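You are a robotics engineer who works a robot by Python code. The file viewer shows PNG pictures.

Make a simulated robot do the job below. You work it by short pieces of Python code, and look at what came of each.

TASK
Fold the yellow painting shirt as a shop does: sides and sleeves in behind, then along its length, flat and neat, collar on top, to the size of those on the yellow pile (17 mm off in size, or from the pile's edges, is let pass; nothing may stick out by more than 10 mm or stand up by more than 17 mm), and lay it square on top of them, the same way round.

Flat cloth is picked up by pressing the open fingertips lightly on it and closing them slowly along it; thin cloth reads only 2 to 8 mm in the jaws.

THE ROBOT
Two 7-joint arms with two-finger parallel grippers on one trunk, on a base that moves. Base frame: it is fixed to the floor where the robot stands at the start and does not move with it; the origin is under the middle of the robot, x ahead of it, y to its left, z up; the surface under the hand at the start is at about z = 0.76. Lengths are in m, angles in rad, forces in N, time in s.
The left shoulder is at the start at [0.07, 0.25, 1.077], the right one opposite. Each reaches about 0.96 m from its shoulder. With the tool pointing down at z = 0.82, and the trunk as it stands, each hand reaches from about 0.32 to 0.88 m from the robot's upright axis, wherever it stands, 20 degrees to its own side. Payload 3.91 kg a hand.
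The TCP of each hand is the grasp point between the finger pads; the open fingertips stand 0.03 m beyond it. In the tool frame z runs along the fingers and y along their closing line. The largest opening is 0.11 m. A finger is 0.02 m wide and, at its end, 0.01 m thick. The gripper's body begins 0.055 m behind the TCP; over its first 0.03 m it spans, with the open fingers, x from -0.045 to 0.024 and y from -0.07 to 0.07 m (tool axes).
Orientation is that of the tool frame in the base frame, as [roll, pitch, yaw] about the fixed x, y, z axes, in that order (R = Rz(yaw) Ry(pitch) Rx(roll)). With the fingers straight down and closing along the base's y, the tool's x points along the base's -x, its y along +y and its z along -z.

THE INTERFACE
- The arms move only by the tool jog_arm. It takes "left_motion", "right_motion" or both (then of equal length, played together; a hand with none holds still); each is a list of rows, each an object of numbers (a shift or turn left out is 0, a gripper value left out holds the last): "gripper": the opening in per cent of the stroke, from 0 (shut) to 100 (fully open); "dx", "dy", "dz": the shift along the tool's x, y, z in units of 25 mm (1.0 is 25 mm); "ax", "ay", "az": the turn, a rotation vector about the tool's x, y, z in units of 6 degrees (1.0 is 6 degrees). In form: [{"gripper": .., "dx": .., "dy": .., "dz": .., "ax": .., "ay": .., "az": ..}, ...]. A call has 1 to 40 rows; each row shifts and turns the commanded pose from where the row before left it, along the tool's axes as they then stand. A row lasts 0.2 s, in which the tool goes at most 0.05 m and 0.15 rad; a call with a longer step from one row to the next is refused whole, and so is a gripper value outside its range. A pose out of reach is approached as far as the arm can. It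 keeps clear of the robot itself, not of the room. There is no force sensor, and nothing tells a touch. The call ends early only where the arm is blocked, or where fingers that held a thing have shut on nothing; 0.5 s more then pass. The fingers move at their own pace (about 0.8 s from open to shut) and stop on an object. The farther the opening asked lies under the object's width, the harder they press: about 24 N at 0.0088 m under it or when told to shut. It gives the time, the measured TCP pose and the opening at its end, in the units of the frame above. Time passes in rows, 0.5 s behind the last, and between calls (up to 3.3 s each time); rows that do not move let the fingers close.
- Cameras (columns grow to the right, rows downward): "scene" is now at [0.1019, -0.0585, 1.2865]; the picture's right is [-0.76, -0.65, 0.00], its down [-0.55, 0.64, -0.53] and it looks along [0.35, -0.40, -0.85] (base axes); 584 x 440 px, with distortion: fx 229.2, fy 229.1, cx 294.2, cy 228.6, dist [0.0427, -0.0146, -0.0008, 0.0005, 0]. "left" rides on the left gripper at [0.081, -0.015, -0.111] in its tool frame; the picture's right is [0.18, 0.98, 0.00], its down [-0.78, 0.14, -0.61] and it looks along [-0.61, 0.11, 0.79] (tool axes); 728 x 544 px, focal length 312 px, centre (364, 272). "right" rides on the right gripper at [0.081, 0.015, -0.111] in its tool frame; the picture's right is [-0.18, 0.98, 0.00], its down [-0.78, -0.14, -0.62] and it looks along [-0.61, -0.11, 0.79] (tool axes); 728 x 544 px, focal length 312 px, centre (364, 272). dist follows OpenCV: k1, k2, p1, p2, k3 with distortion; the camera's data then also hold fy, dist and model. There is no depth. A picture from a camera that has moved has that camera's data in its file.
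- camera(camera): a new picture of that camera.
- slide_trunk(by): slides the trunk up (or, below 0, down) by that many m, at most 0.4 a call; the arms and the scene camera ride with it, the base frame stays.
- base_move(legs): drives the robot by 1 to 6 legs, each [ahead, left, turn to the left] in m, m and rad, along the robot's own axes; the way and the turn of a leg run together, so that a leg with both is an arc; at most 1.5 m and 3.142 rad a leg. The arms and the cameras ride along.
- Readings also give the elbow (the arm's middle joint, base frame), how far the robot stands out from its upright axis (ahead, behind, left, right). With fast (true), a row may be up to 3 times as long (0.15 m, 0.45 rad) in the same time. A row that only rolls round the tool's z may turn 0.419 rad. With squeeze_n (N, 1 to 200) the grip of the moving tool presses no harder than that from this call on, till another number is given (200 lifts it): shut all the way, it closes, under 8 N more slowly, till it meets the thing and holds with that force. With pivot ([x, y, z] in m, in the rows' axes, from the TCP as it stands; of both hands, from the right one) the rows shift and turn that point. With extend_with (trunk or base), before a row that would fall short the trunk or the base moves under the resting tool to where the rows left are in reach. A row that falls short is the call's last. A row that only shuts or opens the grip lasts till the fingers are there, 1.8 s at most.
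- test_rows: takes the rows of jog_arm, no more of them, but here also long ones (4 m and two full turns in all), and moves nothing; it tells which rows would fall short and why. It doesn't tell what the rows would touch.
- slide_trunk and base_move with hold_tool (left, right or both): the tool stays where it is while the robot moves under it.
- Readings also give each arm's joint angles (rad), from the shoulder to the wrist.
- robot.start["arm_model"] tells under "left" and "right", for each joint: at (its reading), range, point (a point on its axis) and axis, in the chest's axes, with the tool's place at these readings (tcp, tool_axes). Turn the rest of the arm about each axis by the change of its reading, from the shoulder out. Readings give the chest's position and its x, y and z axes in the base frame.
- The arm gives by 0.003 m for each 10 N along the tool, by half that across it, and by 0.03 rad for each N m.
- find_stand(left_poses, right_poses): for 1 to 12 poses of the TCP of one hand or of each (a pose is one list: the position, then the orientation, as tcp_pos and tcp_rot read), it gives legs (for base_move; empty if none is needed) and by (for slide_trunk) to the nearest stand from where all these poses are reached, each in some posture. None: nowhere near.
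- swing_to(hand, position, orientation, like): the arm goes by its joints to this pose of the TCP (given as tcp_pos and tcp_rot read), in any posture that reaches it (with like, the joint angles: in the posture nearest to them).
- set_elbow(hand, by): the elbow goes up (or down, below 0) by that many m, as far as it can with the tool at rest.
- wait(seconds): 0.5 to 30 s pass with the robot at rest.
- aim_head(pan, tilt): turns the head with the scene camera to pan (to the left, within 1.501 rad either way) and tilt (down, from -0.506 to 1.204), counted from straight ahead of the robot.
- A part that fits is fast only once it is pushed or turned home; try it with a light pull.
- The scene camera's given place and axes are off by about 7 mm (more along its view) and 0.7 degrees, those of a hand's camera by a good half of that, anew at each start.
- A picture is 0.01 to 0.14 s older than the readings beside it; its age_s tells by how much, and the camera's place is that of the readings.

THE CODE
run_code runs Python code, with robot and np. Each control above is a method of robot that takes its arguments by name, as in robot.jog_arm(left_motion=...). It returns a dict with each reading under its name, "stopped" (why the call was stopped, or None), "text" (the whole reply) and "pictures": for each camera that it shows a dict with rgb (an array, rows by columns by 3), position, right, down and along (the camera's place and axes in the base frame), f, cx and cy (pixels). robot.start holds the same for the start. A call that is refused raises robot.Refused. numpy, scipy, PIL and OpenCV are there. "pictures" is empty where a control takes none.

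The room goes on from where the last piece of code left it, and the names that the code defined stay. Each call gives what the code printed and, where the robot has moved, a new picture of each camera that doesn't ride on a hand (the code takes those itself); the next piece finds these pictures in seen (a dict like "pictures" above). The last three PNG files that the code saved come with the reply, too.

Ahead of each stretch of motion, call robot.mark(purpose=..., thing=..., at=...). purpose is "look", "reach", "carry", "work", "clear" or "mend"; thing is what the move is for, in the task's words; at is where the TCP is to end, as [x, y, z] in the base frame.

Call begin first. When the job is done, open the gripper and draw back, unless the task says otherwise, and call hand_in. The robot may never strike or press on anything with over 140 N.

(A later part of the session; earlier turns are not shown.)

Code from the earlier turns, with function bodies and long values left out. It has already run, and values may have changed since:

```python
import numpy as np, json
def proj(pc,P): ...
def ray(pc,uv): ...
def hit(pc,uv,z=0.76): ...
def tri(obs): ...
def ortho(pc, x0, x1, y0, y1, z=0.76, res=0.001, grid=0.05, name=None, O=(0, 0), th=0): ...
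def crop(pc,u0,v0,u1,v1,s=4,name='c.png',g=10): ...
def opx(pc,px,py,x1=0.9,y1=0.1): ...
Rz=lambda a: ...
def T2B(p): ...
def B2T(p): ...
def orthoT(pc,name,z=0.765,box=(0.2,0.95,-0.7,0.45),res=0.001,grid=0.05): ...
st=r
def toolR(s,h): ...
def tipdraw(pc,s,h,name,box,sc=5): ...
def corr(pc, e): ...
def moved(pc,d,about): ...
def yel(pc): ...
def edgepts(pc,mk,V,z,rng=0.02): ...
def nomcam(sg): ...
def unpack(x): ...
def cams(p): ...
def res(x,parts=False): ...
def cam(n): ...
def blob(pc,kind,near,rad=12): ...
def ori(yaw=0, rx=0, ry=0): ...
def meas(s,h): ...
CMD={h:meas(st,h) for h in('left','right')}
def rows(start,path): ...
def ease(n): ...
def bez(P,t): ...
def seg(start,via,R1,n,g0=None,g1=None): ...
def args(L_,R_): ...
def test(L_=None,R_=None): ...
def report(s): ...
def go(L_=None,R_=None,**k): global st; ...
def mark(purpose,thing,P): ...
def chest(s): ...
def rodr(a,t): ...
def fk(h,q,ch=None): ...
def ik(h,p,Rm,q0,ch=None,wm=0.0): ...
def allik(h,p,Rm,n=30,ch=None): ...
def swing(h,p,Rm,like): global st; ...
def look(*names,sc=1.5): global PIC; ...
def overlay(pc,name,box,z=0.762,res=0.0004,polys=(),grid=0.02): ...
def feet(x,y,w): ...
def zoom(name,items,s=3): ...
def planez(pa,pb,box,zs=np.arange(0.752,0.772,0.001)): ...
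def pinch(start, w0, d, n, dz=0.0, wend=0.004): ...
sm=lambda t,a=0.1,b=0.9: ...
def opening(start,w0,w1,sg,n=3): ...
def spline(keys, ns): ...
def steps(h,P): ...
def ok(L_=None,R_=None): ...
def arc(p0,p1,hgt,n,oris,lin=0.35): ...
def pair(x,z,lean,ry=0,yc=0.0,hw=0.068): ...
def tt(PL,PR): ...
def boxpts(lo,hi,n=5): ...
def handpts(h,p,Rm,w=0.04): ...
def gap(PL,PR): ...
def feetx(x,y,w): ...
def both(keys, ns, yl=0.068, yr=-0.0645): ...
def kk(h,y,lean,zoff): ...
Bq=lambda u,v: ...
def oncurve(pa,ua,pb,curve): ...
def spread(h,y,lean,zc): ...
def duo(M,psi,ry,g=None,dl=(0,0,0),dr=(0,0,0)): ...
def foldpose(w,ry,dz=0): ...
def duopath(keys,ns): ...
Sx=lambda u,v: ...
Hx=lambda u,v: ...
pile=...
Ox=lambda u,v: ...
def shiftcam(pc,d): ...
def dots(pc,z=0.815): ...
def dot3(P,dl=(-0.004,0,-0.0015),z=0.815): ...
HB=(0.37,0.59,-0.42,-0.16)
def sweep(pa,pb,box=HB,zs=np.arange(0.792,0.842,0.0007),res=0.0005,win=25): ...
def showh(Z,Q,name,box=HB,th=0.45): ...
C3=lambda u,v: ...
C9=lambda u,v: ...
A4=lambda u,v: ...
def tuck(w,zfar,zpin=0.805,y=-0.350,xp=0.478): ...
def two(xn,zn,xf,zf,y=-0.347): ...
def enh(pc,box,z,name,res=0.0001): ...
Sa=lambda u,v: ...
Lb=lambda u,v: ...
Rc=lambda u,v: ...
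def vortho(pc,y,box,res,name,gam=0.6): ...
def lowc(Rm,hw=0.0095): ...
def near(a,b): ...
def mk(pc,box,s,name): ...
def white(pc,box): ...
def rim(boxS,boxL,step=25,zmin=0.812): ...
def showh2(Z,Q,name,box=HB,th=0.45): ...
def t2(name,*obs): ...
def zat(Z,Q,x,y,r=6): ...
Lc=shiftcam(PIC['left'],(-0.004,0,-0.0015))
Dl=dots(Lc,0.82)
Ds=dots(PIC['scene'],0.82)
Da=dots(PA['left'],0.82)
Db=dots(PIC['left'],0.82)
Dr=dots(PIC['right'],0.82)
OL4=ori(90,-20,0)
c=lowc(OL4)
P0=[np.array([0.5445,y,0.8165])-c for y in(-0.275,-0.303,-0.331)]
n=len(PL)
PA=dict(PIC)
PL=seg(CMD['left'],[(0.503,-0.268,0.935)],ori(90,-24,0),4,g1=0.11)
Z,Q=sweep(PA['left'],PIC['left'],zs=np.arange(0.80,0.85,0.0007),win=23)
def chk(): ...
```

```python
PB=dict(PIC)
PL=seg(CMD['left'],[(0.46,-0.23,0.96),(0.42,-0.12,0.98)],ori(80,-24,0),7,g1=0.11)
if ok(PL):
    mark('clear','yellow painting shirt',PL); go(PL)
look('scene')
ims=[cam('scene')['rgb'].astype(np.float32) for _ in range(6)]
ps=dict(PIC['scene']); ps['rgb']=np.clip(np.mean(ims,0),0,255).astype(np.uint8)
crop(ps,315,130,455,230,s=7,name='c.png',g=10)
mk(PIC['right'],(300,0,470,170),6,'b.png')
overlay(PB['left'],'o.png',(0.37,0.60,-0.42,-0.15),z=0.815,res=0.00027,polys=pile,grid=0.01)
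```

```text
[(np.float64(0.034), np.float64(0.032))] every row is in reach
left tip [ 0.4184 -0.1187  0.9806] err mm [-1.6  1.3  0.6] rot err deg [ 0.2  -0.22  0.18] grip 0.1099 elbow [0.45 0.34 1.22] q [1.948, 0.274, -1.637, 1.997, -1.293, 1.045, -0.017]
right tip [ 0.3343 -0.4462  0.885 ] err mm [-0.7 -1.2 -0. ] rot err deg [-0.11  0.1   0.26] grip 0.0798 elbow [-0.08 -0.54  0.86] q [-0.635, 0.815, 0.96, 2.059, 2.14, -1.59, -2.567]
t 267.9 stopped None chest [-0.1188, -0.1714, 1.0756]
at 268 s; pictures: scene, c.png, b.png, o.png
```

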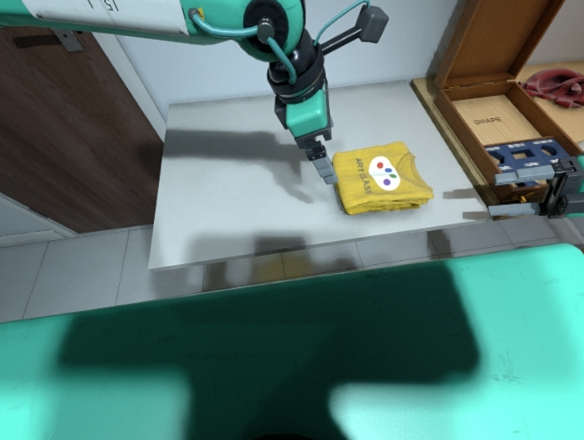

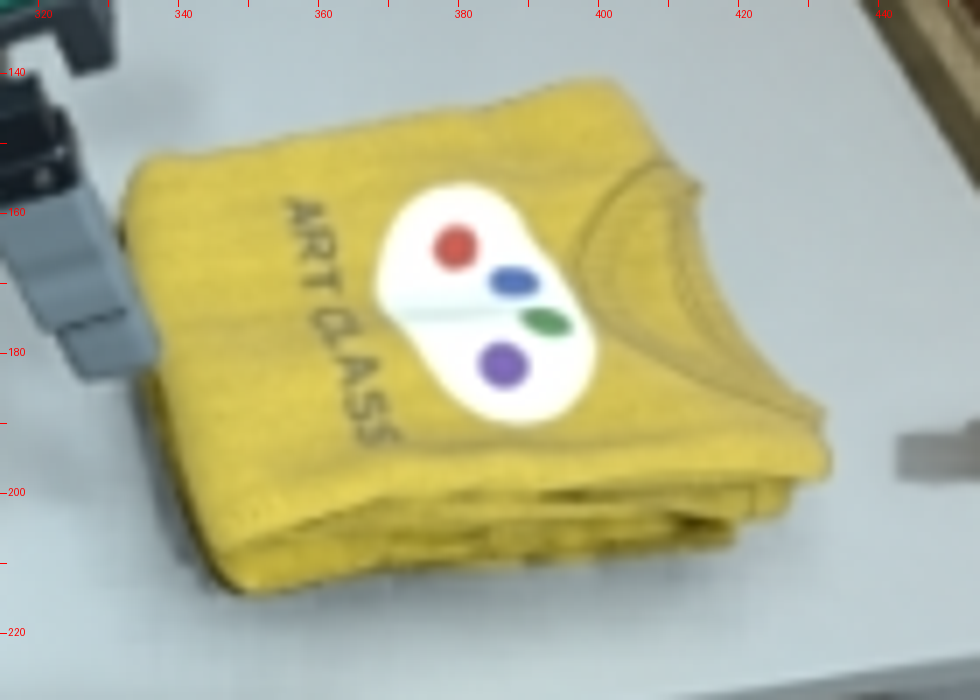

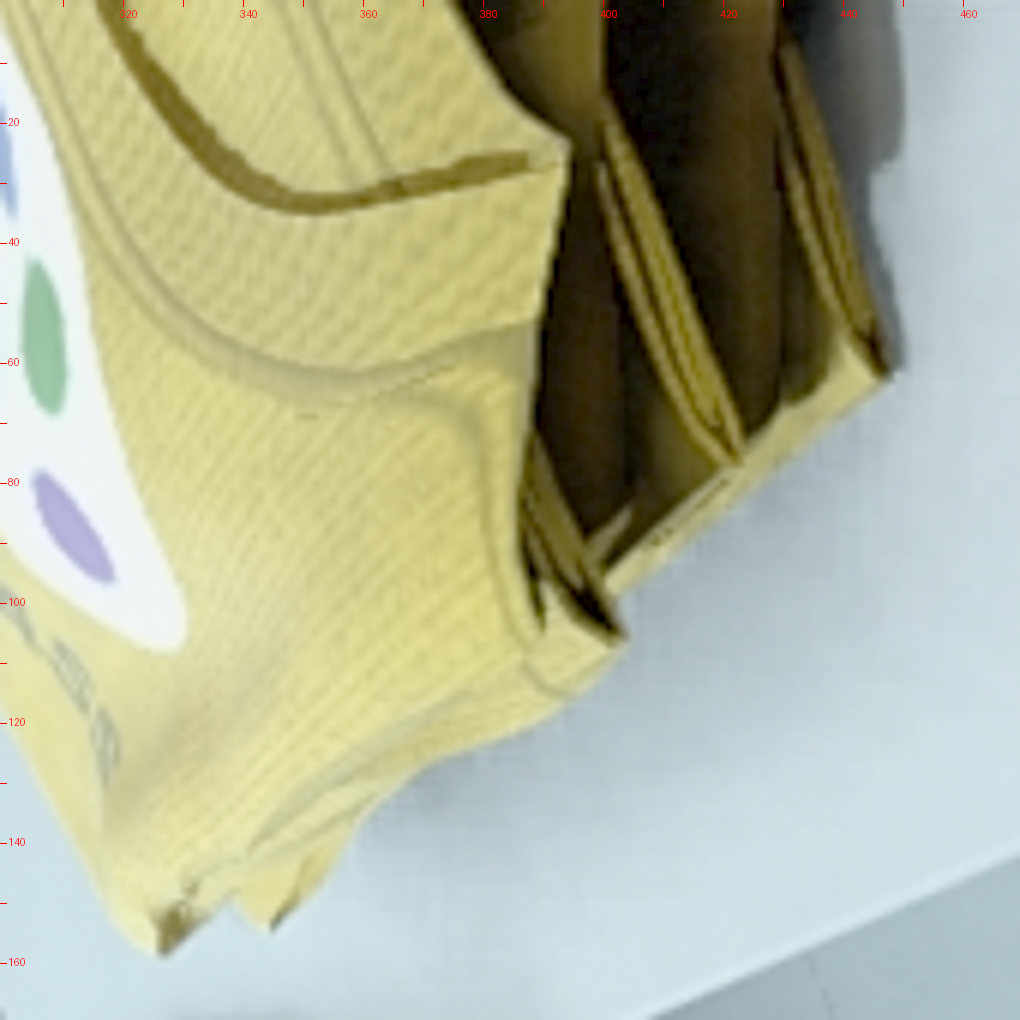

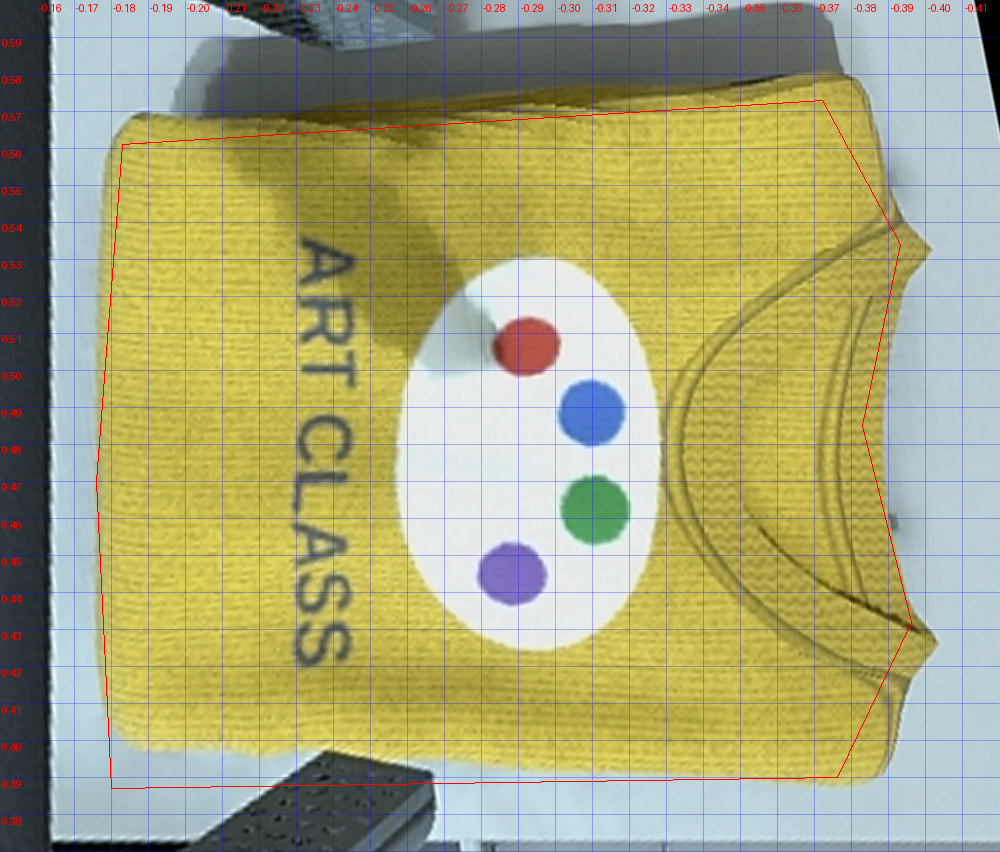

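```python
S,R_=ps,PIC['right']
t2('hem near corner',(R_,(402.5,105.5)),(S,(426.5,201.5)))
t2('top near shoulder',(R_,(389,105)),(S,(432.3,196.5)))
t2('near collar tip',(R_,(393.5,24)),(S,(432,188.5)))
t2('pile hem near',(R_,(421.5,76.5)),(S,(421,203.5)))
t2('fold near corner',(R_,(326,158)),(S,(346.5,208)))
t2('pile fold near corner',(R_,(344,154)),(S,(349,213.5)))
Lb=shiftcam(PB['left'],(-0.004,0,-0.0015))
t2('far collar tip',(Lb,(511/1.5,55/1.5)),(S,(414,156.5)))
t2('near collar tip',(Lb,(706/1.5,95/1.5)),(R_,(393.5,24)))
print(st['left_gripper'] if 'left_gripper' in st else [ (k,v) for k,v in st.items() if 'open' in k or 'grip' in k])
```

```text
hem near corner [ 0.3847 -0.3757  0.8054] [0.1 0. ]
top near shoulder [ 0.3878 -0.3839  0.8193] [0.7 0.2]
near collar tip [ 0.4204 -0.4047  0.8062] [2.5 0.5]
pile hem near [ 0.3948 -0.377   0.7834] [2.  0.5]
fold near corner [ 0.3975 -0.1771  0.8152] [3.6 1.9]
pile fold near corner [ 0.3917 -0.1861  0.7948] [2.9 1.4]
far collar tip [ 0.529  -0.404   0.8044] [1.6 0.5]
near collar tip [ 0.4205 -0.4051  0.8075] [1.  1.7]
[('left_grip_width', 0.1099), ('right_grip_width', 0.0798)]
at 268 s; pictures: none, as the robot has not moved
```

Request:
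hand_in()

```text
Handed in.
```

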